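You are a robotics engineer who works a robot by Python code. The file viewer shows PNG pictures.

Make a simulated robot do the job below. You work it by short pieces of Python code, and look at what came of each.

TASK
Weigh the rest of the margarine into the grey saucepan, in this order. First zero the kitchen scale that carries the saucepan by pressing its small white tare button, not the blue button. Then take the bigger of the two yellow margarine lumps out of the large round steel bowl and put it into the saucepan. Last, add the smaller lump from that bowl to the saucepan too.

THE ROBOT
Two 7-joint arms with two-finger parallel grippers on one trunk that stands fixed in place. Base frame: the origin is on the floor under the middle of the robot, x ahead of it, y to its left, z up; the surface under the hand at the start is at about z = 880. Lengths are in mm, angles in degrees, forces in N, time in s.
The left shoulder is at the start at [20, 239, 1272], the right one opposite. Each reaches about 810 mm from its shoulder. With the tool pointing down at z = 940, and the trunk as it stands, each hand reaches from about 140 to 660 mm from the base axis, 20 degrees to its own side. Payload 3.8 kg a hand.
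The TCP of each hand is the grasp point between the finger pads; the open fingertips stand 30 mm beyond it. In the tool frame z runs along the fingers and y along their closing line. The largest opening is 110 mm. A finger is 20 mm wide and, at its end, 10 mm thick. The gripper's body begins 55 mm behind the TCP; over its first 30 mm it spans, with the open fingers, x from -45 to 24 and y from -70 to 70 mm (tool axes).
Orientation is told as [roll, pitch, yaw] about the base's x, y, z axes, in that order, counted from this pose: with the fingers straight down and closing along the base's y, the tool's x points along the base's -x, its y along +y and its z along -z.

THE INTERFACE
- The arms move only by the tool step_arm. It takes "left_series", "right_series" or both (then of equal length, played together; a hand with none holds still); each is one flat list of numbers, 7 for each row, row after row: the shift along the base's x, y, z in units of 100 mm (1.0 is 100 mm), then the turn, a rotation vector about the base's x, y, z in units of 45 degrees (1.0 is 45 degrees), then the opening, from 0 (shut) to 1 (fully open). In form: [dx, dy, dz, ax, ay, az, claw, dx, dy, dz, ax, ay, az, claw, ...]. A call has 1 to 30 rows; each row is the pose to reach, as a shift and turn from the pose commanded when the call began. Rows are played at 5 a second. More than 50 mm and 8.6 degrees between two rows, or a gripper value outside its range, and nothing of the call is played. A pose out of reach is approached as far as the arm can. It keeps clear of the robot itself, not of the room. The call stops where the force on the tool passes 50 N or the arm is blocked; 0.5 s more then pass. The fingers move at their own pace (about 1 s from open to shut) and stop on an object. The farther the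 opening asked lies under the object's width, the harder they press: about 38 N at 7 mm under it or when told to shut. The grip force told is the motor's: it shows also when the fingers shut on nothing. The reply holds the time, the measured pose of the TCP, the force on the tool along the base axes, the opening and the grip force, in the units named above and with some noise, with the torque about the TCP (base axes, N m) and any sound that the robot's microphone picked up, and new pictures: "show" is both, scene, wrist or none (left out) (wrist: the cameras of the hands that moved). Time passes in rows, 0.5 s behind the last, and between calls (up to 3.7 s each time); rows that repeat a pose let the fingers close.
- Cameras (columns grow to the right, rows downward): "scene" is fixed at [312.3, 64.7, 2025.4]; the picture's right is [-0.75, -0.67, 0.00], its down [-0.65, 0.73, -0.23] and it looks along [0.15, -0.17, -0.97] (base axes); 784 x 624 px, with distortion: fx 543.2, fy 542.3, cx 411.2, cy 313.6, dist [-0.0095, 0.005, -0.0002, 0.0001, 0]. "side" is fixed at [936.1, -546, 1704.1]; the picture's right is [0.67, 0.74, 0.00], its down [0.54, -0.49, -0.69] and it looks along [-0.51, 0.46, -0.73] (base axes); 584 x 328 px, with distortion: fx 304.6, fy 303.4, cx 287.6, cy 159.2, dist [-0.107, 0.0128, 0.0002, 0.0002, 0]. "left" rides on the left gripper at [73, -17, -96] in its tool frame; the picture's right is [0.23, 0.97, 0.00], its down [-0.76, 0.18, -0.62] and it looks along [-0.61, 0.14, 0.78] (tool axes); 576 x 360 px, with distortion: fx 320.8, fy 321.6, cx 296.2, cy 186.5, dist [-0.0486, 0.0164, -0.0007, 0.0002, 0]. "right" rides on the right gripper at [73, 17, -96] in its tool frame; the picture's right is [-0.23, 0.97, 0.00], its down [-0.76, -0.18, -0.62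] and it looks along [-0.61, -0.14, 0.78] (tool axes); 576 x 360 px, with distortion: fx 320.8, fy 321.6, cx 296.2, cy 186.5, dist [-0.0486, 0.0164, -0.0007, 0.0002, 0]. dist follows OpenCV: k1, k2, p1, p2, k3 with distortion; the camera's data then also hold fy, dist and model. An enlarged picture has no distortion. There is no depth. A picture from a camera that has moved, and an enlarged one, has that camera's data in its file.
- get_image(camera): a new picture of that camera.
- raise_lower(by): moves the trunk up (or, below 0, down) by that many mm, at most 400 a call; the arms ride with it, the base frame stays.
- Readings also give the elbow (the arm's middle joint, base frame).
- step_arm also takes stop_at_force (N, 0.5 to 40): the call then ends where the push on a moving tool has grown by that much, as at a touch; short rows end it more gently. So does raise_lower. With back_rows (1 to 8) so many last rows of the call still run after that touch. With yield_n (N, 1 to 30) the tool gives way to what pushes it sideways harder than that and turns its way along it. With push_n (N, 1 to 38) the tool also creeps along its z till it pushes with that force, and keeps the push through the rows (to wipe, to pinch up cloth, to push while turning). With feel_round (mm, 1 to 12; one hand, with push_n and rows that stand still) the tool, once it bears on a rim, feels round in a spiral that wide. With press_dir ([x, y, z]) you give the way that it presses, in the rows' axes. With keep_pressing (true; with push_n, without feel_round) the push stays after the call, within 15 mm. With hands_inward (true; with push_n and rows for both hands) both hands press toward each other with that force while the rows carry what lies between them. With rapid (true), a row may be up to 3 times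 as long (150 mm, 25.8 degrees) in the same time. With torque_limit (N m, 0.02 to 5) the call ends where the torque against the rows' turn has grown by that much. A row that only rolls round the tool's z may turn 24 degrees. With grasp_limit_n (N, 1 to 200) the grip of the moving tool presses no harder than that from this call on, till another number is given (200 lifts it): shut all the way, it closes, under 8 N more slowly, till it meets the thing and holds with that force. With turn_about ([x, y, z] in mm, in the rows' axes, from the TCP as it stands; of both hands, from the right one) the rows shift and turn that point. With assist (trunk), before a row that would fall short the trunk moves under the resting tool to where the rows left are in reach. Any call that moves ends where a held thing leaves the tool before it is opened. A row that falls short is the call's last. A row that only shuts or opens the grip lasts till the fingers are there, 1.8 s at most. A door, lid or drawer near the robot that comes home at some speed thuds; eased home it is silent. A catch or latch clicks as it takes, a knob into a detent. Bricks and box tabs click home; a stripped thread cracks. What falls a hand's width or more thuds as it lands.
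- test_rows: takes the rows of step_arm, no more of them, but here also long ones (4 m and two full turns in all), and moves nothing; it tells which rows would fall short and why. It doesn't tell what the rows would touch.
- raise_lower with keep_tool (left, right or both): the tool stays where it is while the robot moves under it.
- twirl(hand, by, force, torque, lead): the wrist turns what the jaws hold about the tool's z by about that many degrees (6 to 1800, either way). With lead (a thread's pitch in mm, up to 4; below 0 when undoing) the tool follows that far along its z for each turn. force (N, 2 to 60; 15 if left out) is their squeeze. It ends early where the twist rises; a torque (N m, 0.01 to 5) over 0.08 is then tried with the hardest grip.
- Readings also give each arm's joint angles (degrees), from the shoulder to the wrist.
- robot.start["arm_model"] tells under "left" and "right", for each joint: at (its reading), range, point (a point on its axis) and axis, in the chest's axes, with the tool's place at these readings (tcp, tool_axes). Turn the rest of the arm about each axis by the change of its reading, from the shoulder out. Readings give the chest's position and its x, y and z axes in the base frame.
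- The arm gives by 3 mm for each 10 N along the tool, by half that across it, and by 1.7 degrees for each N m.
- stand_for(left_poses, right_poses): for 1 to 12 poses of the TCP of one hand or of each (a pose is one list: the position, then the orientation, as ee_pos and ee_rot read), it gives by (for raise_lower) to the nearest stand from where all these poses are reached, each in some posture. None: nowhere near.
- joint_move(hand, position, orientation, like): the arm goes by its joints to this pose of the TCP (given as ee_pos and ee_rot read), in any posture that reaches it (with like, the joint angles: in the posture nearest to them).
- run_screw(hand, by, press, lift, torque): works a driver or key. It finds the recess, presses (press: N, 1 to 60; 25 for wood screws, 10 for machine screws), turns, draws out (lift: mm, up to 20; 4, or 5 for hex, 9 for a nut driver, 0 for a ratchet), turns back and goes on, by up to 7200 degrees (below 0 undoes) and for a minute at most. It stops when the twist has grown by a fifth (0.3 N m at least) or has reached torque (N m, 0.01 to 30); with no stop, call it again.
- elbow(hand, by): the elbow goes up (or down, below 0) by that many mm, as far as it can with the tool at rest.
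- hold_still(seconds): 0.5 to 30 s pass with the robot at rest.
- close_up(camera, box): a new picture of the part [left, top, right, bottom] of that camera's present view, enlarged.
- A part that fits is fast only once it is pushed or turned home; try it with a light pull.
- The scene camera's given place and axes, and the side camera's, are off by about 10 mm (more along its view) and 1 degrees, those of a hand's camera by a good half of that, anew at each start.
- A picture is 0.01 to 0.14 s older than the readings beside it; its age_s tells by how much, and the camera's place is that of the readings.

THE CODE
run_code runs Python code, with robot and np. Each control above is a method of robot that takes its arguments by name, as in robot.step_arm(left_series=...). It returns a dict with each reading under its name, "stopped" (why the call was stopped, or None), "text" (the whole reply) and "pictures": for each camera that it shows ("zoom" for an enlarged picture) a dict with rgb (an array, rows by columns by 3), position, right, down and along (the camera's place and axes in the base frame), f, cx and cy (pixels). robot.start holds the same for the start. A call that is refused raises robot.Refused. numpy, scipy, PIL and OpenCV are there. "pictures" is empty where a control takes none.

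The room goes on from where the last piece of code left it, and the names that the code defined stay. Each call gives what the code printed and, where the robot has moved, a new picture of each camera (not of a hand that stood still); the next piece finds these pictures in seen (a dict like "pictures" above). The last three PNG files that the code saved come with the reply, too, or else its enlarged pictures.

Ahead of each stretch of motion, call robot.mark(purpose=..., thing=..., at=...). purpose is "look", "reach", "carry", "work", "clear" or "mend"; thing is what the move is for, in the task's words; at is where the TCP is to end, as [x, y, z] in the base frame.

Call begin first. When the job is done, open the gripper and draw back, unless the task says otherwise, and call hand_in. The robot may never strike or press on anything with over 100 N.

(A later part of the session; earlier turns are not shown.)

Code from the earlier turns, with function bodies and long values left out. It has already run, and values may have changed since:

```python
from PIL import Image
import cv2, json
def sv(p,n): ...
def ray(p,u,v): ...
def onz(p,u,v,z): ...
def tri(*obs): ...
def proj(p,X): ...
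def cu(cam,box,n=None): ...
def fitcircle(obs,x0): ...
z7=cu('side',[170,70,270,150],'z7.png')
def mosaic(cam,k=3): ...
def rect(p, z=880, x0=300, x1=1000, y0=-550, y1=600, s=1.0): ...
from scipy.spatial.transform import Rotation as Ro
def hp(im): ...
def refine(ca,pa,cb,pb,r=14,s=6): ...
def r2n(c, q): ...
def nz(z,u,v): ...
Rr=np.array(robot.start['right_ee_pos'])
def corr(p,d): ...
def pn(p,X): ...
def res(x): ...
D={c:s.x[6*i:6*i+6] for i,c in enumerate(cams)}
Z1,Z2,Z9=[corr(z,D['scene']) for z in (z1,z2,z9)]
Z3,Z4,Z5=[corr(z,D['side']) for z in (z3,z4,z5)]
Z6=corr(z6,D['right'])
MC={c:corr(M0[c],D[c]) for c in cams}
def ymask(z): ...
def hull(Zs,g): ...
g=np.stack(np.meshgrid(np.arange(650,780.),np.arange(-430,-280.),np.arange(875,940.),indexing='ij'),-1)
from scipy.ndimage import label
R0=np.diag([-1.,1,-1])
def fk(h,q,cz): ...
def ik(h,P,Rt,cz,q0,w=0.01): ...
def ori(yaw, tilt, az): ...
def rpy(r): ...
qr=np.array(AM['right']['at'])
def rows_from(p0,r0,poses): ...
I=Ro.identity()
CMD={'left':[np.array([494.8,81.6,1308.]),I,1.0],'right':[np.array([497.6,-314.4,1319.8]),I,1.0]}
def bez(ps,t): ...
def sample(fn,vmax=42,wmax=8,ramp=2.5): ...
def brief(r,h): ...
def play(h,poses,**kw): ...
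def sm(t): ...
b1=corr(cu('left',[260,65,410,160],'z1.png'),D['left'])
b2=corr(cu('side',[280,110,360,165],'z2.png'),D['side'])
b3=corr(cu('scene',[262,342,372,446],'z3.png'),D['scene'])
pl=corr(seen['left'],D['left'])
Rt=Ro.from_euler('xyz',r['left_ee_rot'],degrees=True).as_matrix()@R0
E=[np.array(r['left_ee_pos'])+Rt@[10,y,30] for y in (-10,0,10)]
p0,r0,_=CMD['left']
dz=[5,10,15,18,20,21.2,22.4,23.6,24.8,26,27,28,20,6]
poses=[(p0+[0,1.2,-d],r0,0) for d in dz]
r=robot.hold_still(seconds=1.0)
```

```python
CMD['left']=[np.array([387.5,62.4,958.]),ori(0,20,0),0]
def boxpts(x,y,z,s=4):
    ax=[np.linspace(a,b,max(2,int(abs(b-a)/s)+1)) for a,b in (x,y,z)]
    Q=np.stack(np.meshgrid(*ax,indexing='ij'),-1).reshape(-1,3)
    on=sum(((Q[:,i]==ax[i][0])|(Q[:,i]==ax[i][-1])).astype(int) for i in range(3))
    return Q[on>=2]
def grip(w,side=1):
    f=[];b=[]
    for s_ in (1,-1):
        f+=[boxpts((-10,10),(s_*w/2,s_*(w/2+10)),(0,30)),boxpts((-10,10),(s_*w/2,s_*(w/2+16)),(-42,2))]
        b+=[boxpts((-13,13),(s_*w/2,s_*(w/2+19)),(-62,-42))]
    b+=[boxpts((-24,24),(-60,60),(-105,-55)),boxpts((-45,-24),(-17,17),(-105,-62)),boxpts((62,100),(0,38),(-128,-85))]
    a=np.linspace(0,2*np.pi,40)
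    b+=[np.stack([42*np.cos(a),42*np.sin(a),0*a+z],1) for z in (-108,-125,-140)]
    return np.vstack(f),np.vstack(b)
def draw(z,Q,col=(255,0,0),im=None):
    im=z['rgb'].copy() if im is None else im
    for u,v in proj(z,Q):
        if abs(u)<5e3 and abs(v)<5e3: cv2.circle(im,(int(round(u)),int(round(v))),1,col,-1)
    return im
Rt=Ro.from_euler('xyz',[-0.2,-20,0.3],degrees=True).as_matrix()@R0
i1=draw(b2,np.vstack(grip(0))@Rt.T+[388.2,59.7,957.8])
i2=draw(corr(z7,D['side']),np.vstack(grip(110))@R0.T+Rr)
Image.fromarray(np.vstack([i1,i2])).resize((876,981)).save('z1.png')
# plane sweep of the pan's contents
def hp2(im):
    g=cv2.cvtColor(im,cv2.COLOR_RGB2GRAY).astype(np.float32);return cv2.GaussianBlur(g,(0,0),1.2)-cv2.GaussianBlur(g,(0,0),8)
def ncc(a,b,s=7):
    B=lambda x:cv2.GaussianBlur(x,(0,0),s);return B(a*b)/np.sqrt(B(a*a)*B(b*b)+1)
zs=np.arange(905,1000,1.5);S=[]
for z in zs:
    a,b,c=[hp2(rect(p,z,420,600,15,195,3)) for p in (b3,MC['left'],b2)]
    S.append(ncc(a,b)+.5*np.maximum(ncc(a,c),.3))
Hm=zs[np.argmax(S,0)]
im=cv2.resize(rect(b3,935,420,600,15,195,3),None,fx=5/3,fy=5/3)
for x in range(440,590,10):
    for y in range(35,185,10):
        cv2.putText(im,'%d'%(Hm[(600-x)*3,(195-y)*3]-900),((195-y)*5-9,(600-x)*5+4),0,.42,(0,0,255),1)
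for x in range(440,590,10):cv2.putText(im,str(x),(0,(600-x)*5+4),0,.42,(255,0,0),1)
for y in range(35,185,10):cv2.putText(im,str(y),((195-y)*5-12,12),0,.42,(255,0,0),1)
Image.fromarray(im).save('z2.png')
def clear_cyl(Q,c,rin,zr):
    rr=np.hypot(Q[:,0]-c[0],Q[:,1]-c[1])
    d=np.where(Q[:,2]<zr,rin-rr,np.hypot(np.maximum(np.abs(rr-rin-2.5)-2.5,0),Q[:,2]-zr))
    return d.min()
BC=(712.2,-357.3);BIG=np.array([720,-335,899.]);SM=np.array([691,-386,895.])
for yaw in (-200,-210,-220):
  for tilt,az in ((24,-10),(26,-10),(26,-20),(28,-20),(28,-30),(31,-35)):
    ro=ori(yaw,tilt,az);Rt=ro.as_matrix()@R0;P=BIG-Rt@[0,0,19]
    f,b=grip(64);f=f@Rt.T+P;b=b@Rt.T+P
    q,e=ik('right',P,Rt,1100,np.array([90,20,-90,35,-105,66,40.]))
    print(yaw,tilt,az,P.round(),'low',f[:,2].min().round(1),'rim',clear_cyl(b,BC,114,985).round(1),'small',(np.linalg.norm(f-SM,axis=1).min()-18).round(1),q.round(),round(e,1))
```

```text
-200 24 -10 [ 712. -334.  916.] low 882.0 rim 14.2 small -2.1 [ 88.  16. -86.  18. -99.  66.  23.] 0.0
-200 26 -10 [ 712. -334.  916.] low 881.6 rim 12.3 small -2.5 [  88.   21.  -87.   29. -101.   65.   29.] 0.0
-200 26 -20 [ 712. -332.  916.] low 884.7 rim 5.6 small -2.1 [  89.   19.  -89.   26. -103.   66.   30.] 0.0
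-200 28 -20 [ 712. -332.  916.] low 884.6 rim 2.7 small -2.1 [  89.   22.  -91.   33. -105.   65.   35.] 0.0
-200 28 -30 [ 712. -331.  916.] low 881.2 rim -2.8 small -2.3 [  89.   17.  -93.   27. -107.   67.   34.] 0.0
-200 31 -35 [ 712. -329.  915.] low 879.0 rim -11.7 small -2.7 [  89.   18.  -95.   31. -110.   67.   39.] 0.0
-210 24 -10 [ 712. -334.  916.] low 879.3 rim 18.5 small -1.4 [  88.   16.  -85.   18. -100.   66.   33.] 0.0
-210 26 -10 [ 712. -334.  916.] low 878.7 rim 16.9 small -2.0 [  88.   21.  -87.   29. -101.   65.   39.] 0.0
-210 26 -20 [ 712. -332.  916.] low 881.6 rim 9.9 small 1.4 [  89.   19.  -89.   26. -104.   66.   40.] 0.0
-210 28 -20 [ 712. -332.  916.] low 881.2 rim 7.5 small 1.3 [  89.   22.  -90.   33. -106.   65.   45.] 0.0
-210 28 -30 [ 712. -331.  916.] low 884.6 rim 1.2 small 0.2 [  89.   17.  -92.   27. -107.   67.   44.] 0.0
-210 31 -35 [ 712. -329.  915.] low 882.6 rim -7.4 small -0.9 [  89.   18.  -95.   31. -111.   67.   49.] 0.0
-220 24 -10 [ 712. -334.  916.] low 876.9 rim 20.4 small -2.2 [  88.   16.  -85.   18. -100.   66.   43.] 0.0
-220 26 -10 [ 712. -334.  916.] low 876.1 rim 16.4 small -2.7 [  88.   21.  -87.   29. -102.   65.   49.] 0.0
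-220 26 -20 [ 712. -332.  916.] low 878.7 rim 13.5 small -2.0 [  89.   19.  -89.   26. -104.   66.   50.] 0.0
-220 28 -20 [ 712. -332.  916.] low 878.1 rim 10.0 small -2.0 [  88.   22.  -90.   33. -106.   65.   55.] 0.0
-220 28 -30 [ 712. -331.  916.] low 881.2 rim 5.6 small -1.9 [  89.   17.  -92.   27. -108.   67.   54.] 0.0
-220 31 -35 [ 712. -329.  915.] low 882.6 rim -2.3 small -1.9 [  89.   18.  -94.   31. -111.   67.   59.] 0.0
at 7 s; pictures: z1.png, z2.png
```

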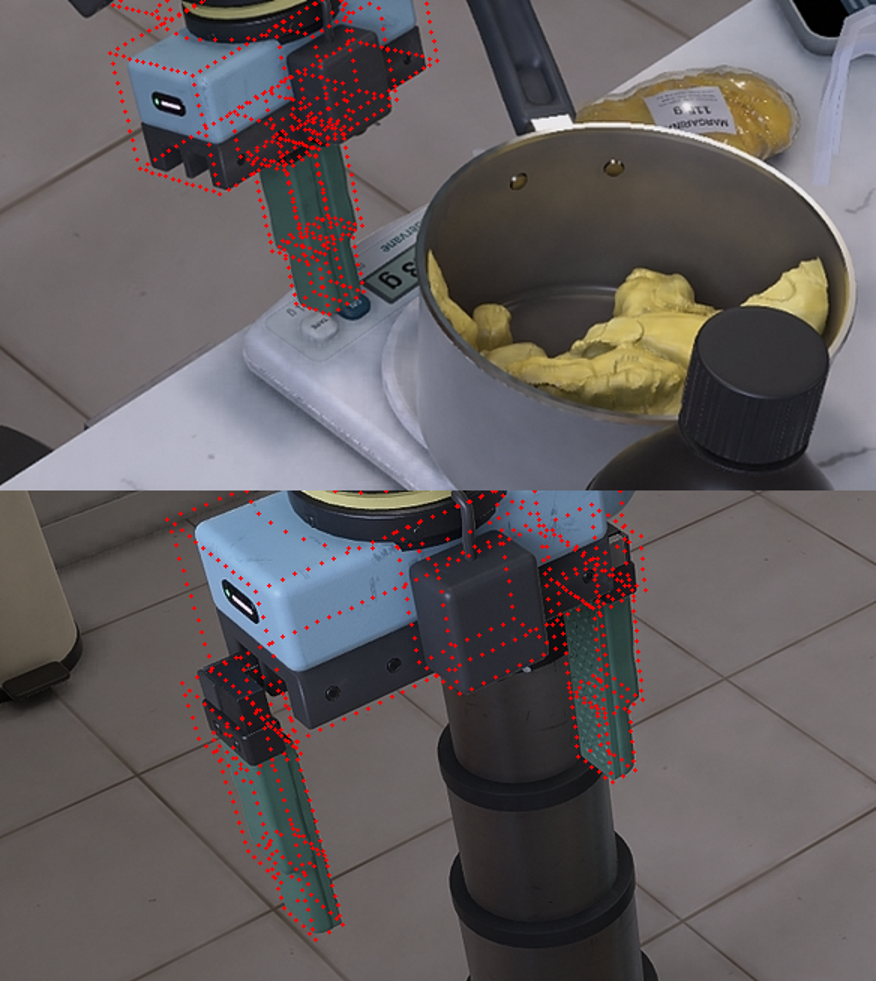

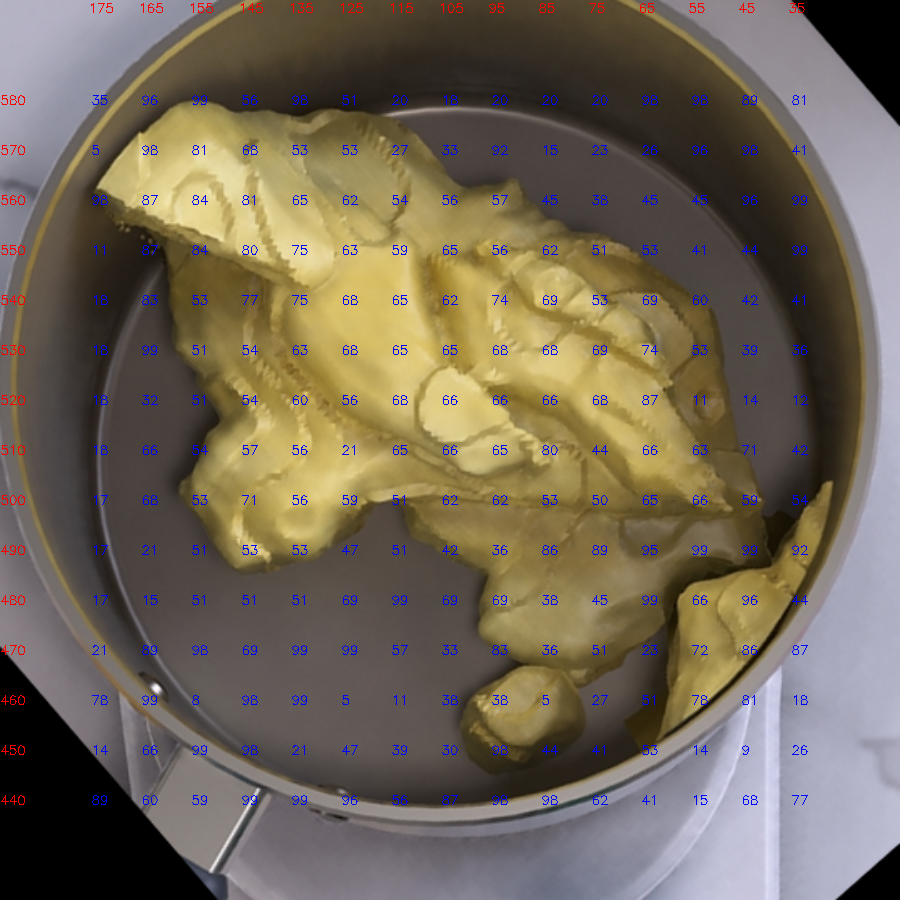

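```python
def rows_from(p0,r0,poses):
    out=[];prev=np.zeros(3)
    for p,r_,g_ in poses:
        v=np.degrees((r_*r0.inv()).as_rotvec());n=np.linalg.norm(v)
        if n>1e-6:
            v2=v*(n-360)/n
            if np.linalg.norm(v2-prev)<np.linalg.norm(v-prev):v=v2
        prev=v
        out+=list((np.array(p)-p0)/100)+list(v/45)+[min(1,max(0,g_))]
    return [float(x) for x in out]
def test(h,poses):
    t=robot.test_rows(**{h+'_series':rows_from(CMD[h][0],CMD[h][1],poses)})['text'];print(len(poses),t);return t.startswith('every')
p0,r0,_=CMD['left'];A=np.array([360,350,1255.])
poses=sample(lambda t:(bez([p0,[375,62,1180],A],t),r0,sm((t-.3)/.7)))
assert test('left',poses)
robot.mark(purpose='clear',thing='white tare button',at=A.tolist())
r=play('left',poses)
RG=ori(-212,26.5,-22);PG=BIG-(RG.as_matrix()@R0)@[0,0,20];PRE=PG+[-3,0,52]
assert r['stopped'] is None
robot.mark(purpose='reach',thing='bigger margarine lump',at=PRE.round().tolist())
r=robot.raise_lower(by=-165);print(r['text'])
for h in CMD:CMD[h][0]=CMD[h][0]+[0,0,-165]
p0=CMD['right'][0]
poses=sample(lambda t:(bez([p0,[640,-328,1140],[PRE[0],PRE[1],1130],PRE],t),ori(-212*min(1,t/.85),26.5*sm(t/.6),-22),1-(1-62/110)*sm(t/.8)),wmax=8.3,ramp=1.5)
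print(len(poses))
q=qr
for p,ro,g_ in poses:
    Rt=ro.as_matrix()@R0;q,e=ik('right',p,Rt,1107,q);Q=np.vstack(grip(110*g_))@Rt.T+p
    print(p.round(),q.round(),round(e,1),clear_cyl(Q,BC,114,985).round())
```

```text
13 every row is in reach
clock: 9.6
left_ee_pos: [360.2, 350.2, 1256.2]
left_ee_rot: [0.2, -20.1, -0.2]
left_contact_force: [0.1, -0.4, 0.0]
left_torque: [0.01, -0.02, 0.01]
left_grip_width: 110.0
left_grasp_force: 0.0
left_joint angles: [115.0, 78.1, -84.1, 125.2, 97.1, -98.3, 47.5]
left_elbow: [106.5, 548.8, 1316.6]
right_ee_pos: [497.9, -313.8, 1319.9]
right_ee_rot: [0.0, -0.1, 0.0]
right_contact_force: [0.0, 0.1, 0.3]
right_torque: [-0.02, 0.03, -0.02]
right_grip_width: 110.1
right_grasp_force: 0.0
right_joint angles: [113.6, 42.1, -84.9, 71.2, -79.2, 115.1, -147.6]
right_elbow: [258.4, -433.8, 1379.0]
left joints allow a turn about the tool's z of: [220.0, -120.0]
trunk travel left (down, up): [-369.0, 201.0]
chest position: [-0.8, 0.4, 1272.3]
chest axes: [[1.0, 0.0, 0.0001], [0.0, 1.0, -0.0001], [-0.0001, 0.0001, 1.0]]
clock: 12.2
left_ee_pos: [361.4, 350.9, 1090.3]
left_ee_rot: [0.3, -20.1, -0.2]
left_contact_force: [-0.3, -0.2, 0.5]
left_torque: [0.01, -0.01, 0.01]
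left_grip_width: 110.0
left_grasp_force: 0.0
left_joint angles: [117.8, 78.0, -87.4, 125.3, 97.2, -97.6, 47.6]
left_elbow: [103.7, 548.3, 1154.3]
right_ee_pos: [497.5, -314.5, 1156.2]
right_ee_rot: [0.0, -0.1, 0.0]
right_contact_force: [0.1, -0.4, 0.5]
right_torque: [0.01, -0.04, 0.01]
right_grip_width: 110.1
right_grasp_force: 0.0
right_joint angles: [113.4, 42.1, -84.7, 71.3, -79.4, 115.1, -147.6]
right_elbow: [257.4, -431.8, 1213.4]
trunk travel left (down, up): [-204.0, 366.0]
chest position: [1.0, -0.2, 1108.8]
chest axes: [[1.0, 0.0, 0.0], [0.0, 1.0, 0.0], [0.0, 0.0, 1.0]]
29
[ 504. -315. 1154.] [ 114.   41.  -85.   69.  -80.  115. -145.] 0.0 162.0
[ 518. -316. 1153.] [ 113.   39.  -86.   65.  -81.  114. -140.] 0.0 158.0
[ 530. -317. 1151.] [ 113.   37.  -87.   61.  -82.  113. -134.] 0.0 148.0
[ 543. -319. 1150.] [ 113.   36.  -88.   58.  -84.  112. -128.] 0.0 141.0
[ 555. -320. 1148.] [ 113.   34.  -88.   55.  -85.  110. -122.] 0.0 136.0
[ 566. -321. 1147.] [ 113.   33.  -89.   53.  -86.  108. -115.] 0.0 134.0
[ 577. -322. 1145.] [ 113.   32.  -90.   51.  -88.  106. -109.] 0.0 132.0
[ 587. -323. 1143.] [ 112.   31.  -90.   50.  -89.  104. -102.] 0.0 131.0
[ 597. -323. 1141.] [112.  30. -90.  48. -90. 102. -95.] 0.0 124.0
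[ 607. -324. 1138.] [112.  30. -91.  48. -91. 100. -87.] 0.0 118.0
[ 616. -325. 1136.] [111.  29. -91.  47. -93.  98. -80.] 0.0 111.0
[ 625. -326. 1133.] [111.  29. -91.  47. -94.  96. -72.] 0.0 104.0
[ 633. -326. 1130.] [110.  28. -91.  47. -95.  93. -64.] 0.0 99.0
[ 641. -327. 1126.] [110.  28. -91.  46. -96.  91. -56.] 0.0 94.0
[ 648. -327. 1122.] [109.  28. -91.  46. -98.  90. -48.] 0.0 90.0
[ 655. -328. 1118.] [109.  28. -91.  45. -99.  88. -40.] 0.0 86.0
[ 662. -329. 1113.] [ 108.   27.  -91.   44. -100.   86.  -32.] 0.0 84.0
[ 668. -329. 1107.] [ 107.   26.  -91.   43. -100.   85.  -25.] 0.0 82.0
[ 674. -329. 1101.] [ 106.   25.  -91.   41. -101.   84.  -17.] 0.0 80.0
[ 679. -330. 1095.] [ 106.   24.  -91.   39. -101.   83.  -10.] 0.0 78.0
[ 684. -330. 1088.] [ 105.   23.  -91.   36. -101.   82.   -3.] 0.0 76.0
[ 689. -330. 1080.] [ 104.   22.  -91.   34. -101.   81.    4.] 0.0 73.0
[ 693. -331. 1072.] [ 103.   21.  -90.   32. -102.   80.   11.] 0.0 70.0
[ 696. -331. 1063.] [ 102.   20.  -90.   31. -102.   79.   19.] 0.0 66.0
[ 699. -331. 1053.] [ 101.   20.  -90.   29. -102.   78.   26.] 0.0 62.0
[ 702. -331. 1042.] [ 100.   19.  -90.   29. -102.   77.   34.] 0.0 57.0
[ 705. -331. 1029.] [  99.   19.  -90.   28. -103.   76.   42.] 0.0 53.0
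[ 708. -332.  988.] [  95.   20.  -90.   29. -103.   72.   43.] 0.0 42.0
[ 709. -332.  969.] [  93.   20.  -90.   30. -104.   71.   44.] 0.0 31.0
at 12 s; pictures: scene, right, left, side
```

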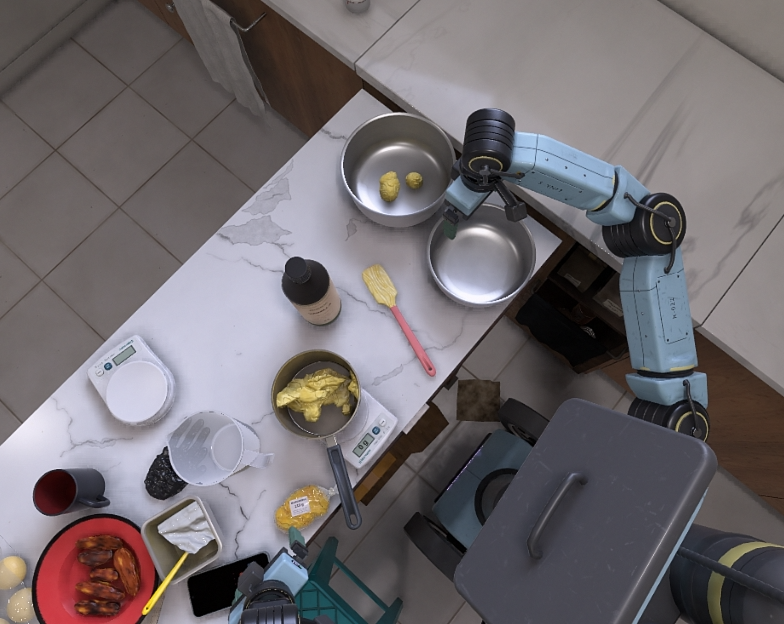

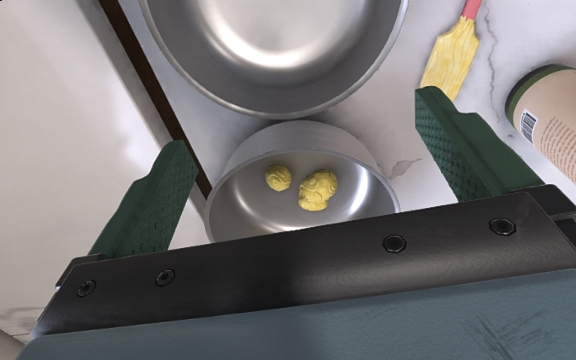

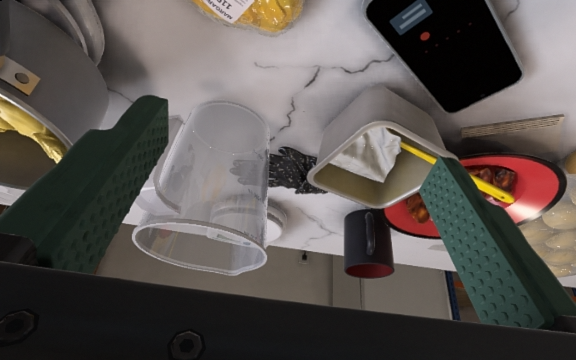

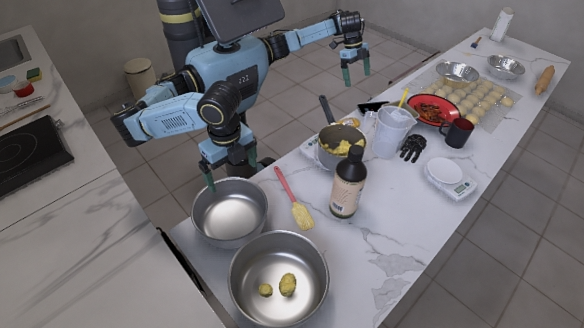

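```python
c0=corr(cu('right',[250,145,370,225]),D['right'])
CMD['right'][0]=np.array([497.5,-314.5,1155.5]);p0=CMD['right'][0]
poses=sample(lambda t:(bez([p0,[640,-328,1130],[PRE[0],PRE[1],1090],PRE],t),ori(-212*min(1,t/.9),26.5*sm(t/.6),-22),1-(1-62/110)*sm(t/.8)),wmax=8.1,ramp=1.5)
a=np.array(rows_from(p0,I,poses)).reshape(-1,7);print(np.linalg.norm(np.diff(a[:,3:6],axis=0),axis=1).max()*45)
assert test('right',poses)
r=play('right',poses)
c1=corr(cu('right',[170,20,450,195],'z1.png'),D['right'])
c2=corr(cu('side',[235,240,335,310],'z2.png'),D['side'])
```

```text
8.400761388772418
29 every row is in reach
clock: 18.4
left_ee_pos: [361.4, 350.8, 1089.8]
left_ee_rot: [0.3, -20.1, -0.2]
left_contact_force: [0.5, 1.1, 0.3]
left_torque: [-0.01, -0.01, -0.02]
left_grip_width: 110.0
left_grasp_force: 0.0
left_joint angles: [117.9, 77.9, -87.2, 125.1, 97.3, -97.8, 47.6]
left_elbow: [104.4, 545.1, 1154.5]
right_ee_pos: [706.7, -331.1, 969.9]
right_ee_rot: [-5.0, 26.3, 146.9]
right_contact_force: [1.1, 0.0, 0.2]
right_torque: [-0.01, -0.02, 0.01]
right_grip_width: 61.0
right_grasp_force: 0.1
right_joint angles: [96.8, 20.6, -104.3, 32.0, -91.9, 67.0, 45.7]
right_elbow: [331.0, -325.7, 1135.2]
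right joints allow a turn about the tool's z of: [120.0, -210.0]
trunk travel left (down, up): [-204.0, 366.0]
chest position: [-0.7, -0.3, 1106.6]
chest axes: [[1.0, 0.0, 0.0001], [0.0, 1.0, 0.0001], [-0.0001, -0.0001, 1.0]]
at 18 s; pictures: scene, right, side, z1.png, z2.png
```

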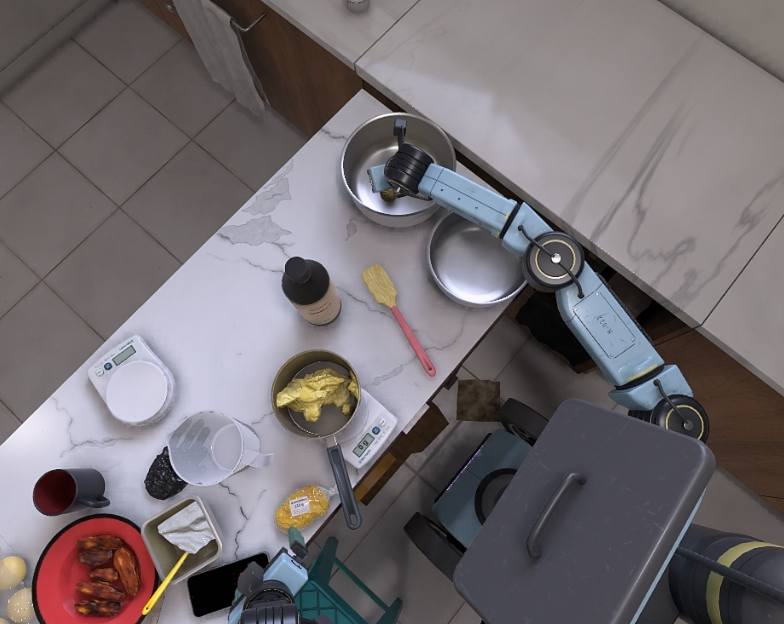

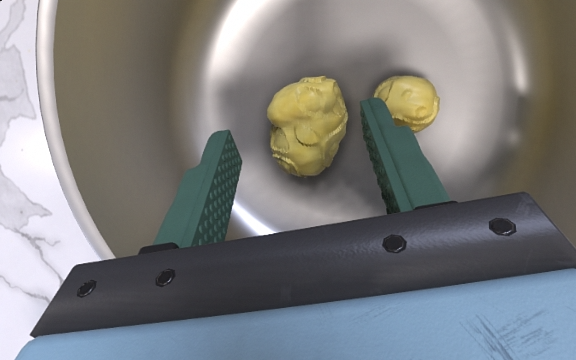

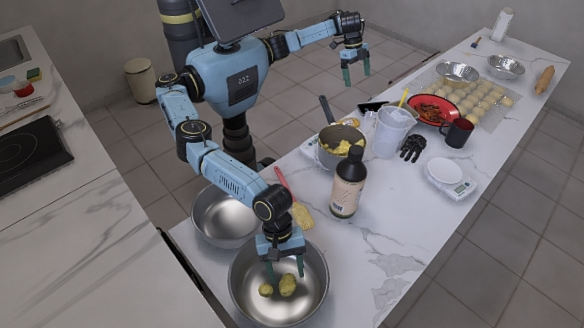

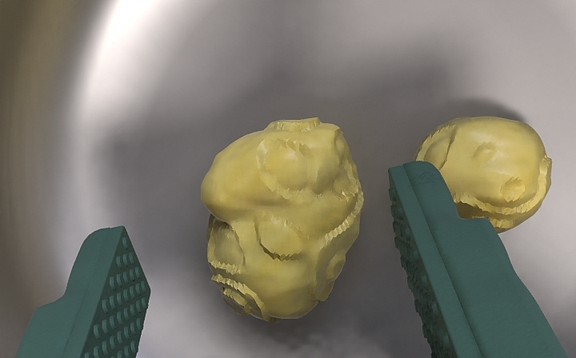

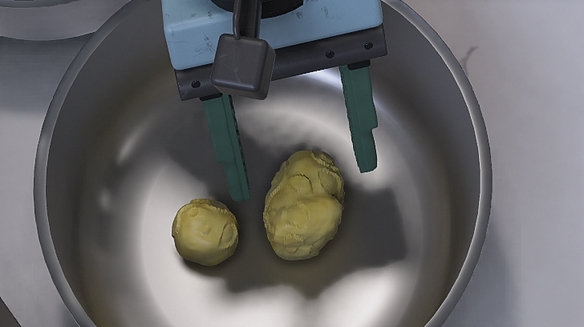

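```python
def cent(z,X):
    m=ymask(z);lb,n=label(m);u,v=proj(z,X)[0];k=lb[int(v),int(u)];vv,uu=np.nonzero(lb==k);return (z,uu.mean(),vv.mean())
print('big',tri(*[cent(z,BIG) for z in (Z2,Z5,Z6,c0,c1,c2)]))
print('small',tri(*[cent(z,SM) for z in (Z2,Z5,Z6,c0,c2)],(c1,483,175)))
ok=hull([Z2,Z6,c0,c2],g.reshape(-1,3)).reshape(g.shape[:3])&(g[...,2]>=881)
lb,n=label(ok);HS=g[lb==lb[41,44,20]];HB=g[lb==lb[70,95,24]];HB=HB[hull([c1],HB)]
Rt=RG.as_matrix()@R0
for H in (HB,HS):
    Q=(H-PG)@Rt;print(H.mean(0).round(1),H[:,2].max(),Q.mean(0).round(1),Q.min(0).round(),Q.max(0).round())
    k=(np.abs(Q[:,0])<10)&(Q[:,2]<30);print('  in finger band y',Q[k,1].min().round(1),Q[k,1].max().round(1),Q[k][Q[k,1].argmin()].round(),Q[k][Q[k,1].argmax()].round())
f,b=grip(61)
Image.fromarray(np.vstack([draw(z,f@Rt.T+PG) for z in (c1,corr(cu('right',[170,20,450,195]),D['right']))][:1])).save('z1.png')
Image.fromarray(draw(c2,f@Rt.T+r['right_ee_pos'],(0,0,255),draw(c2,f@Rt.T+PG))).save('z2.png')
print(PG,PRE,(f@Rt.T+PG)[:,2].min())
```

```text
big (array([ 720.8, -335.2,  898.5]), [0.9, 2.0, 0.8, 1.7, 5.0, 1.2])
small (array([ 691.1, -386.4,  890.1]), [0.4, 1.1, 0.9, 1.9, 0.8, 4.2])
[ 720.2 -335.8  904.9] 939.0 [ 3.1  0.1 14.9] [-32. -24. -22.] [31. 23. 46.]
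  in finger band y -23.6 23.5 [-10. -24.  25.] [-1. 23. 21.]
[ 690.4 -385.5  896. ] 926.0 [ 1.2 58.6 18.9] [-19.  40. -11.] [18. 77. 40.]
  in finger band y 40.3 76.8 [-1. 40. 25.] [-6. 77. 23.]
[ 711.72585183 -331.65702714  916.89868723] [ 708.72585183 -331.65702714  968.89868723] 882.5184675231212
at 18 s; pictures: z1.png, z2.png
```

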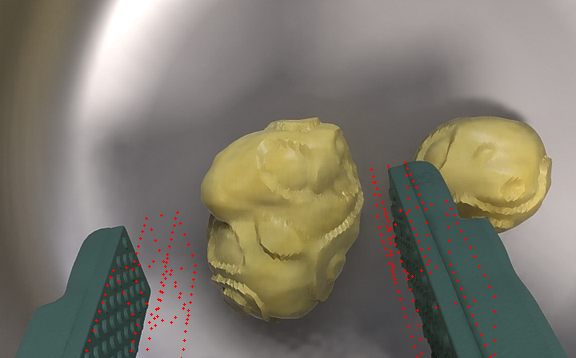

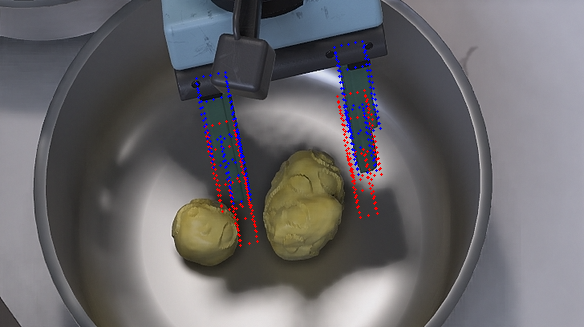

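```python
CMD['right'][0]=np.array([707.0,-331.2,969.6]);p0=CMD['right'][0]
T=PG+Rt@[1.5,-1.8,0];T[2]=918.5
poses=[(p0+(T-p0)*[sm(t*1.6),sm(t*1.6),t],RG,58/110) for t in (.2,.45,.7,.88,1)]
assert test('right',poses)
robot.mark(purpose='reach',thing='bigger margarine lump',at=T.round().tolist())
r=play('right',poses,stop_at_force=4)
if r['stopped'] is None and 'touch' not in r['text']:
    r=play('right',[(T,RG,0)],grasp_limit_n=12)
c3=corr(cu('right',[170,20,450,195],'z1.png'),D['right'])
c4=corr(cu('side',[235,240,335,310],'z2.png'),D['side'])
```

```text
5 every row is in reach
clock: 20.8
left_ee_pos: [360.1, 350.8, 1090.2]
left_ee_rot: [0.3, -20.1, -0.2]
left_contact_force: [0.0, 0.7, -0.1]
left_torque: [0.01, -0.02, 0.0]
left_grip_width: 110.0
left_grasp_force: 0.1
left_joint angles: [117.9, 77.9, -87.2, 125.1, 97.3, -97.8, 47.6]
left_elbow: [104.4, 545.1, 1154.5]
right_ee_pos: [715.5, -331.4, 918.3]
right_ee_rot: [-5.1, 26.0, 146.7]
right_contact_force: [0.5, -0.5, 0.1]
right_torque: [0.0, 0.03, -0.01]
right_grip_width: 57.9
right_grasp_force: 0.1
right_joint angles: [90.7, 16.0, -103.2, 22.1, -91.0, 62.6, 41.3]
right_elbow: [340.1, -301.6, 1101.6]
right joints allow a turn about the tool's z of: [140.0, -210.0]
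trunk travel left (down, up): [-204.0, 366.0]
chest position: [-0.5, -0.2, 1106.6]
chest axes: [[1.0, 0.0, -0.0001], [0.0, 1.0, -0.0001], [0.0001, 0.0001, 1.0]]
clock: 22.5
left_ee_pos: [360.0, 350.8, 1090.3]
left_ee_rot: [0.3, -20.1, -0.2]
left_contact_force: [0.5, 0.9, -0.1]
left_mean force: [0.13, -0.08, -0.09]
left_torque: [0.01, 0.03, 0.02]
left_grip_width: 110.0
left_grasp_force: 0.0
left_joint angles: [117.9, 77.9, -87.2, 125.1, 97.3, -97.8, 47.6]
left_elbow: [104.4, 545.1, 1154.5]
right_ee_pos: [714.6, -332.4, 918.5]
right_ee_rot: [-5.1, 26.0, 146.7]
right_contact_force: [0.5, -1.1, 0.6]
right_mean force: [-0.13, 0.04, 0.22]
right_torque: [0.0, 0.0, 0.02]
right_grip_width: 42.1
right_grasp_force: 7.5
right_joint angles: [90.9, 16.4, -103.4, 23.1, -91.2, 62.5, 42.1]
right_elbow: [335.3, -301.8, 1105.6]
right joints allow a turn about the tool's z of: [140.0, -210.0]
trunk travel left (down, up): [-204.0, 366.0]
chest position: [-0.6, -0.2, 1106.6]
chest axes: [[1.0, 0.0, 0.0], [0.0, 1.0, 0.0], [0.0, 0.0, 1.0]]
at 23 s; pictures: scene, right, side, z1.png, z2.png
```

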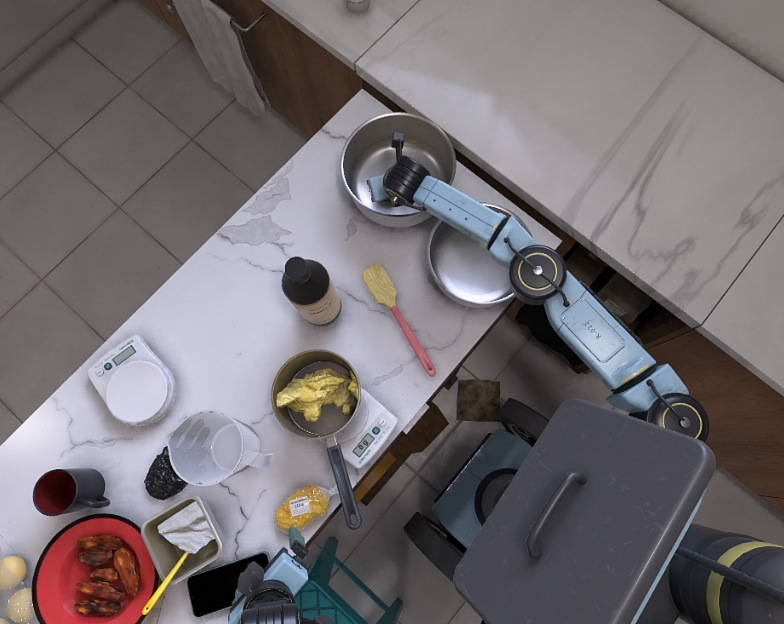

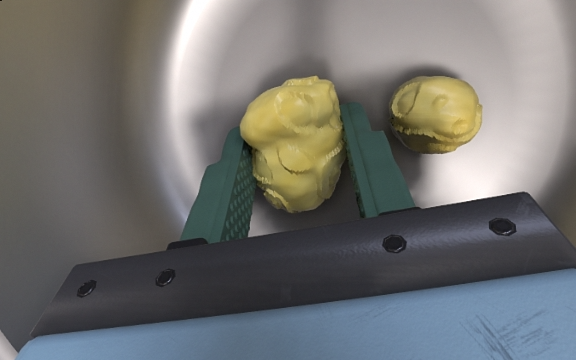

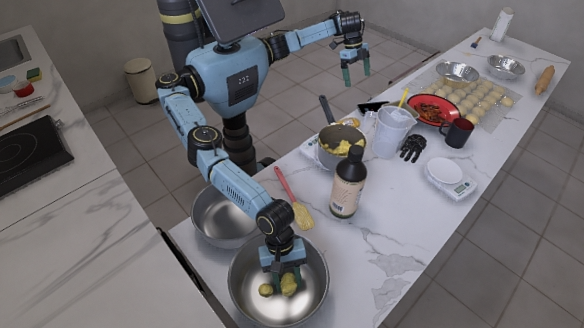

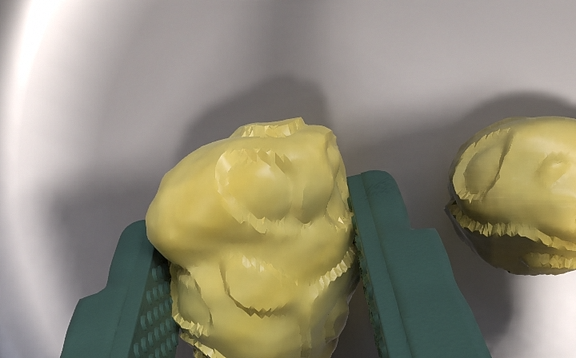

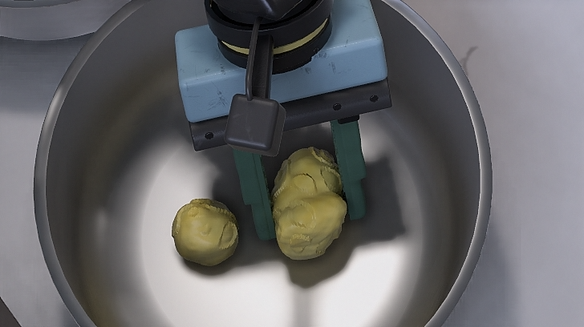

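```python
from scipy.interpolate import BSpline
from scipy.spatial.transform import Slerp
def bsp(ps):
    ps=np.array(ps,float);n=len(ps);k=min(3,n-1)
    return BSpline(np.r_[[0]*k,np.linspace(0,1,n-k+1),[1]*k],ps,k)
def sl(a,b,t):return Ro.from_rotvec((b*a.inv()).as_rotvec()*t)*a
PANC=(510.5,105.1)
def ring(Q,c,R,zr):
    rr=np.hypot(Q[:,0]-c[0],Q[:,1]-c[1]);return np.hypot(np.maximum(np.abs(rr-R+2.5)-2.5,0),np.maximum(Q[:,2]-zr,0)).min().round()
def report(poses,w=None,extra=None):
    q=np.array(r['right_joint angles'])
    for p,ro,g_ in poses:
        Rt=ro.as_matrix()@R0;q,e=ik('right',p,Rt,1107,q)
        Q=np.vstack(grip(w or 110*g_)+((extra,) if extra is not None else ()))@Rt.T+p
        print(p.round(),q.round(),round(e,1),'bowl',ring(Q,BC,121,985),'b2',ring(Q,(456,-322),111,964),'pan',ring(Q,PANC,83.4,998),'bottle',(np.hypot(Q[:,0]-651,Q[:,1]+33).min()-46).round())
CMD['right'][0]=np.array([714.6,-332.2,918.5]);p0=CMD['right'][0]
LB=((HB[HB[:,2]<922]-p0)@Rt)[::23]
RP=ori(-186,22,2);A=np.array([466,112,1035.])
sp=bsp([p0,[712,-334,1000],[690,-330,1085],[500,-260,1085],[470,-40,1075],[466,105,1085],A])
poses=sample(lambda t:(sp(t),sl(RG,RP,sm((t-.25)/.6)),0),vmax=36,ramp=3.5)
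report(poses,42,LB);test('right',poses)
```

```text
[ 714. -332.  926.] [  92.   17. -103.   24.  -91.   63.   42.] 0.0 bowl 14.0 b2 70.0 pan 314.0 bottle 175.0
[ 713. -333.  943.] [  93.   18. -103.   25.  -91.   65.   42.] 0.0 bowl 18.0 b2 77.0 pan 315.0 bottle 175.0
[ 711. -333.  970.] [  96.   19. -103.   27.  -91.   67.   43.] 0.0 bowl 34.0 b2 86.0 pan 318.0 bottle 175.0
[ 705. -332. 1005.] [ 100.   20. -104.   31.  -91.   70.   44.] 0.0 bowl 57.0 b2 103.0 pan 323.0 bottle 173.0
[ 691. -328. 1037.] [ 104.   24. -104.   39.  -92.   74.   48.] 0.0 bowl 59.0 b2 114.0 pan 325.0 bottle 169.0
[ 667. -321. 1062.] [ 108.   29. -104.   51.  -93.   77.   55.] 0.0 bowl 54.0 b2 104.0 pan 318.0 bottle 161.0
[ 637. -309. 1075.] [ 112.   34. -105.   64.  -93.   79.   61.] 0.0 bowl 53.0 b2 92.0 pan 303.0 bottle 155.0
[ 605. -296. 1081.] [ 114.   38. -104.   75.  -93.   81.   66.] 0.0 bowl 58.0 b2 84.0 pan 285.0 bottle 153.0
[ 574. -278. 1084.] [ 116.   41. -104.   85.  -93.   83.   70.] 0.0 bowl 62.0 b2 82.0 pan 266.0 bottle 151.0
[ 546. -256. 1084.] [ 118.   43. -104.   92.  -92.   84.   73.] 0.0 bowl 78.0 b2 82.0 pan 245.0 bottle 145.0
[ 523. -230. 1083.] [ 119.   43. -103.   98.  -91.   84.   76.] 0.0 bowl 101.0 b2 81.0 pan 223.0 bottle 135.0
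[ 506. -199. 1082.] [ 119.   41. -102.  102.  -90.   84.   78.] 0.0 bowl 127.0 b2 80.0 pan 198.0 bottle 125.0
[ 494. -166. 1081.] [ 119.   37. -101.  103.  -89.   84.   80.] 0.0 bowl 153.0 b2 85.0 pan 165.0 bottle 117.0
[ 485. -131. 1080.] [ 118.   33. -100.  103.  -88.   84.   82.] 0.0 bowl 179.0 b2 98.0 pan 133.0 bottle 109.0
[ 480.  -96. 1079.] [118.  28. -99. 102. -87.  84.  83.] 0.0 bowl 206.0 b2 119.0 pan 102.0 bottle 93.0
[ 476.  -61. 1079.] [118.  23. -98.  99. -86.  83.  84.] 0.0 bowl 233.0 b2 146.0 pan 74.0 bottle 78.0
[ 473.  -26. 1079.] [117.  18. -98.  96. -86.  83.  85.] 0.0 bowl 261.0 b2 177.0 pan 54.0 bottle 73.0
[ 470.   10. 1080.] [117.  12. -97.  91. -85.  83.  85.] 0.0 bowl 291.0 b2 209.0 pan 43.0 bottle 77.0
[ 468.   45. 1078.] [117.   6. -97.  86. -85.  84.  86.] 0.0 bowl 320.0 b2 241.0 pan 42.0 bottle 83.0
[ 467.   79. 1071.] [116.   0. -97.  81. -85.  83.  86.] 0.0 bowl 349.0 b2 272.0 pan 38.0 bottle 96.0
[ 466.  102. 1057.] [114.  -4. -97.  78. -86.  82.  87.] 0.0 bowl 367.0 b2 289.0 pan 26.0 bottle 108.0
[ 466.  111. 1042.] [113.  -5. -98.  77. -87.  81.  88.] 0.0 bowl 373.0 b2 290.0 pan 13.0 bottle 113.0
[ 466.  112. 1035.] [113.  -6. -99.  77. -87.  81.  88.] 0.0 bowl 372.0 b2 289.0 pan 10.0 bottle 114.0
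23 every row is in reach
at 23 s; pictures: scene, side
```

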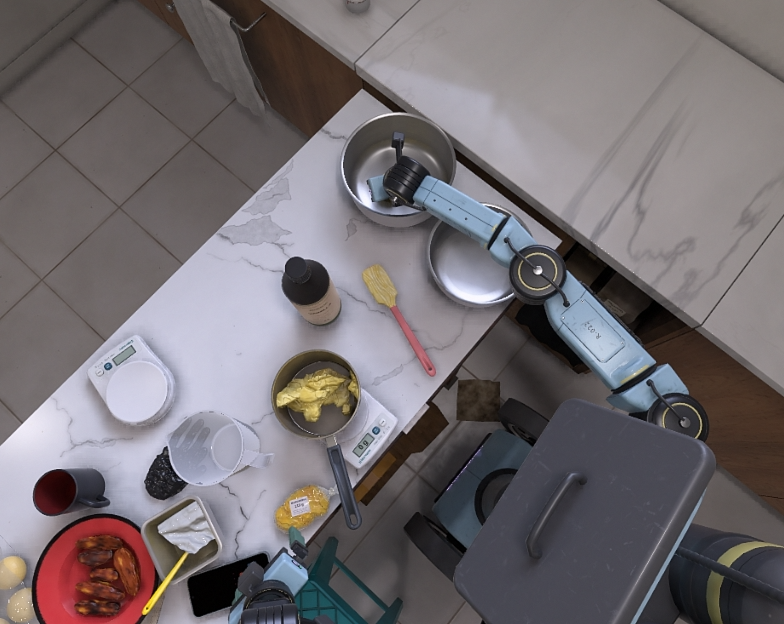

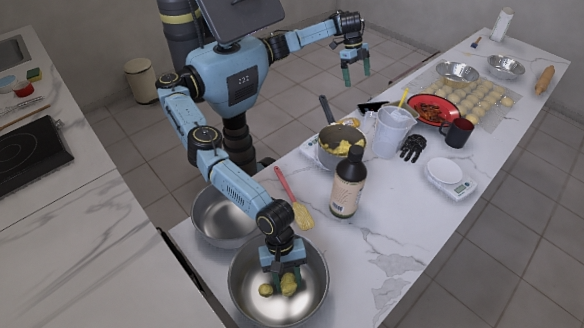

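```python
robot.mark(purpose='carry',thing='bigger margarine lump',at=[466,112,980])
r=play('right',poses)
d1=corr(cu('right',[130,0,490,225],'z1.png'),D['right'])
d2=corr(cu('side',[295,100,390,165],'z2.png'),D['side'])
```

```text
clock: 27.7
left_ee_pos: [360.1, 350.8, 1090.3]
left_ee_rot: [0.3, -20.1, -0.2]
left_contact_force: [-0.6, -0.5, -0.2]
left_torque: [0.0, 0.03, -0.05]
left_grip_width: 110.0
left_grasp_force: 0.0
left_joint angles: [117.9, 78.0, -87.2, 125.2, 97.3, -97.8, 47.6]
left_elbow: [104.4, 545.1, 1154.5]
right_ee_pos: [466.7, 114.9, 1033.6]
right_ee_rot: [-3.0, 21.7, 173.4]
right_contact_force: [-0.9, -0.1, -0.5]
right_torque: [0.01, -0.04, 0.01]
right_grip_width: 32.6
right_grasp_force: 9.6
right_joint angles: [112.7, -6.1, -99.3, 76.2, -86.9, 80.5, 88.2]
right_elbow: [315.0, -175.1, 1225.5]
right joints allow a turn about the tool's z of: [80.0, -260.0]
trunk travel left (down, up): [-204.0, 366.0]
chest position: [-0.6, -0.2, 1107.1]
chest axes: [[1.0, 0.0, 0.0], [0.0, 1.0, 0.0], [0.0, 0.0, 1.0]]
at 28 s; pictures: scene, right, side, z1.png, z2.png
```

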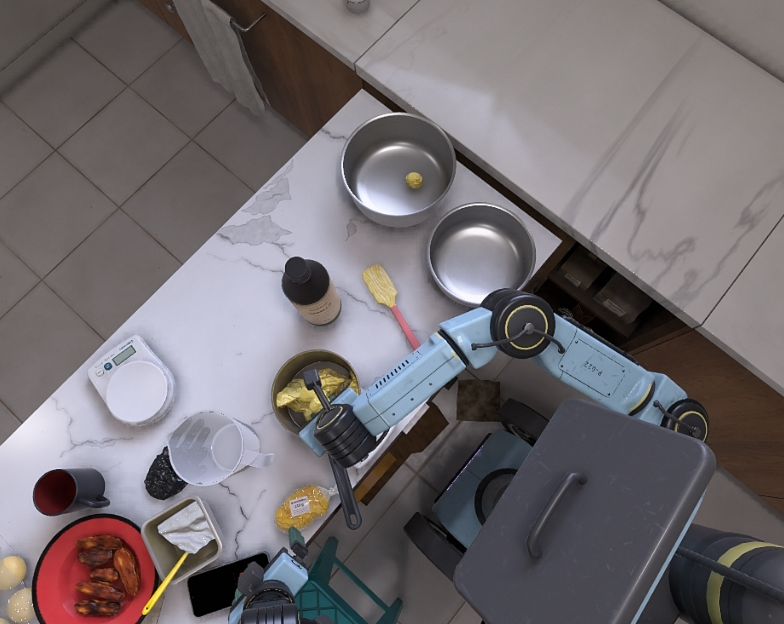

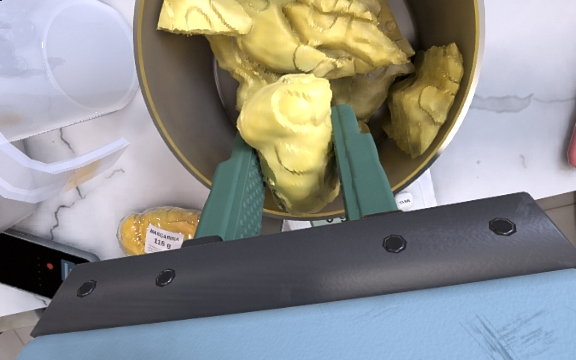

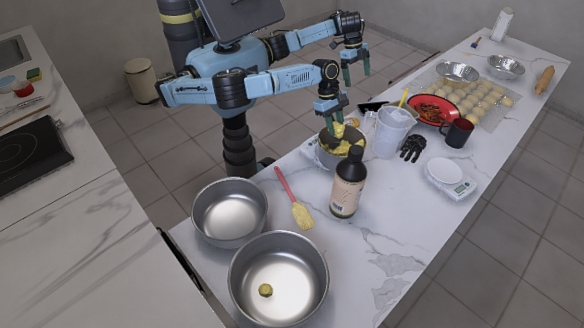

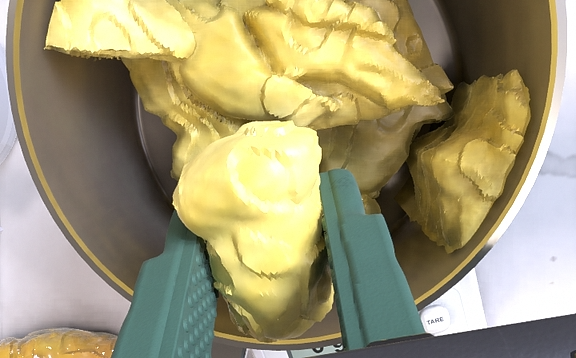

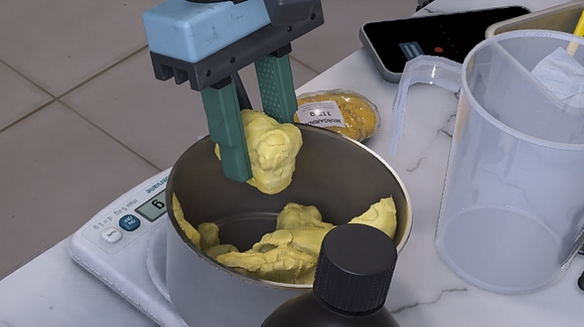

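```python
CMD['right'][0]=np.array([466.6,114.3,1034.]);p0=CMD['right'][0]
T=np.array([468,113,964.])
poses=[(p0+(T-p0)*[sm(t*3),sm(t*3),t],RP,0) for t in (.15,.35,.55,.65,.7,.75,.8,.85,.9,.95,1)]
r=play('right',poses,stop_at_force=1.5,grasp_limit_n=4)
d1=corr(cu('right',[130,0,490,225],'z1.png'),D['right'])
d2=corr(cu('side',[295,100,390,165],'z2.png'),D['side'])
```

```text
clock: 30.6
left_ee_pos: [360.0, 350.8, 1090.3]
left_ee_rot: [0.3, -20.1, -0.2]
left_contact_force: [-1.0, 0.0, 0.2]
left_torque: [0.02, 0.02, -0.01]
left_grip_width: 110.0
left_grasp_force: 0.0
left_joint angles: [117.9, 78.0, -87.2, 125.2, 97.3, -97.8, 47.6]
left_elbow: [104.4, 545.1, 1154.5]
right_ee_pos: [467.0, 113.8, 984.2]
right_ee_rot: [-3.0, 21.7, 173.4]
right_contact_force: [-0.7, -1.3, -0.4]
right_torque: [-0.01, 0.01, 0.01]
right_grip_width: 32.3
right_grasp_force: 5.2
right_joint angles: [108.8, -6.1, -102.7, 78.8, -90.7, 76.7, 91.5]
right_elbow: [324.0, -177.9, 1203.5]
right joints allow a turn about the tool's z of: [80.0, -260.0]
trunk travel left (down, up): [-204.0, 366.0]
chest position: [-0.6, -0.2, 1107.1]
chest axes: [[1.0, 0.0, 0.0], [0.0, 1.0, 0.0], [0.0, 0.0, 1.0]]
stopped in row 7 (right hand): the force on the tool changed by as much as was asked; the commanded pose now lies on the row's line, as far along as the tool got
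at 31 s; pictures: scene, right, side, z1.png, z2.png
```

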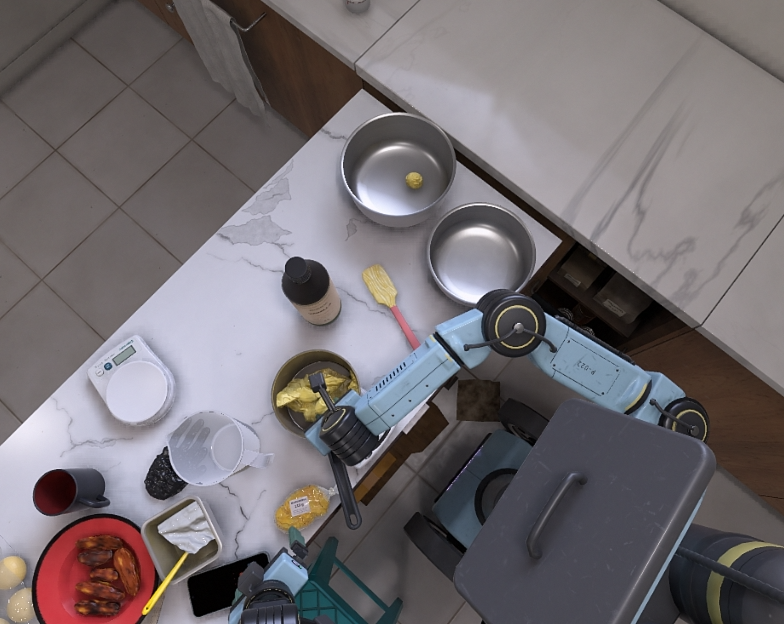

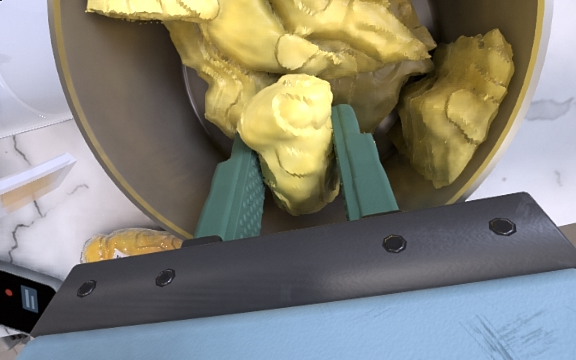

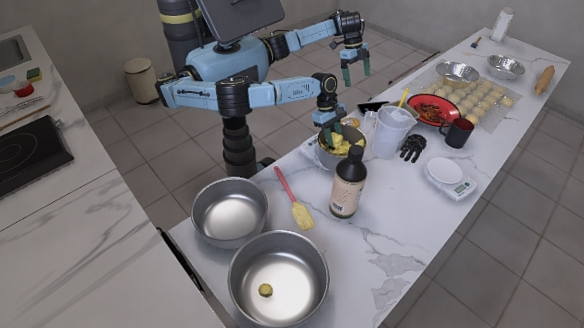

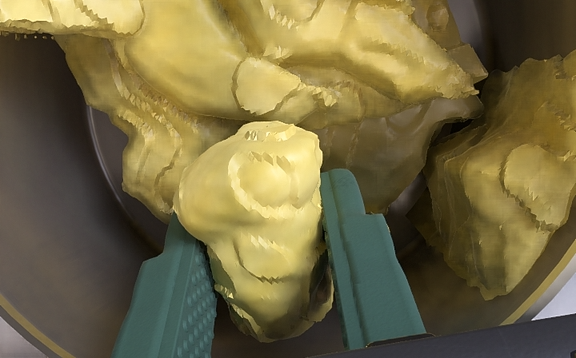

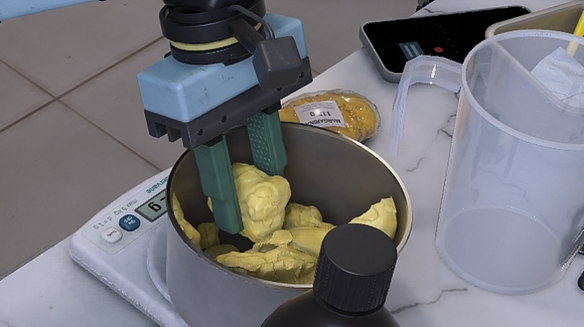

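```python
p0=np.array([467.2,113.7,984.2]);CMD['right'][0]=p0
robot.mark(purpose='clear',thing='bigger margarine lump',at=[466,112,1060])
r=play('right',[(p0+[0,-.5,0],RP,40/110),(p0+[0,-1,1],RP,47/110),(p0+[0,-1,3],RP,54/110)])
d1=corr(cu('right',[130,0,490,225],'z1.png'),D['right'])
d2=corr(cu('side',[295,100,390,165],'z2.png'),D['side'])
```

```text
clock: 31.7
left_ee_pos: [360.0, 350.8, 1090.3]
left_ee_rot: [0.3, -20.1, -0.2]
left_contact_force: [0.5, 0.5, 0.4]
left_torque: [-0.01, -0.04, -0.02]
left_grip_width: 110.0
left_grasp_force: 0.1
left_joint angles: [117.9, 78.0, -87.2, 125.2, 97.3, -97.8, 47.6]
left_elbow: [104.4, 545.1, 1154.5]
right_ee_pos: [468.8, 110.1, 988.2]
right_ee_rot: [-3.1, 21.8, 173.3]
right_contact_force: [0.3, 0.5, -0.4]
right_torque: [0.02, -0.02, 0.0]
right_grip_width: 53.7
right_grasp_force: 0.2
right_joint angles: [109.0, -5.6, -102.6, 79.1, -90.6, 76.8, 91.3]
right_elbow: [323.8, -178.1, 1203.3]
right joints allow a turn about the tool's z of: [80.0, -260.0]
trunk travel left (down, up): [-204.0, 366.0]
chest position: [-0.6, -0.2, 1107.1]
chest axes: [[1.0, 0.0, 0.0], [0.0, 1.0, 0.0], [0.0, 0.0, 1.0]]
at 32 s; pictures: scene, right, side, z1.png, z2.png
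```

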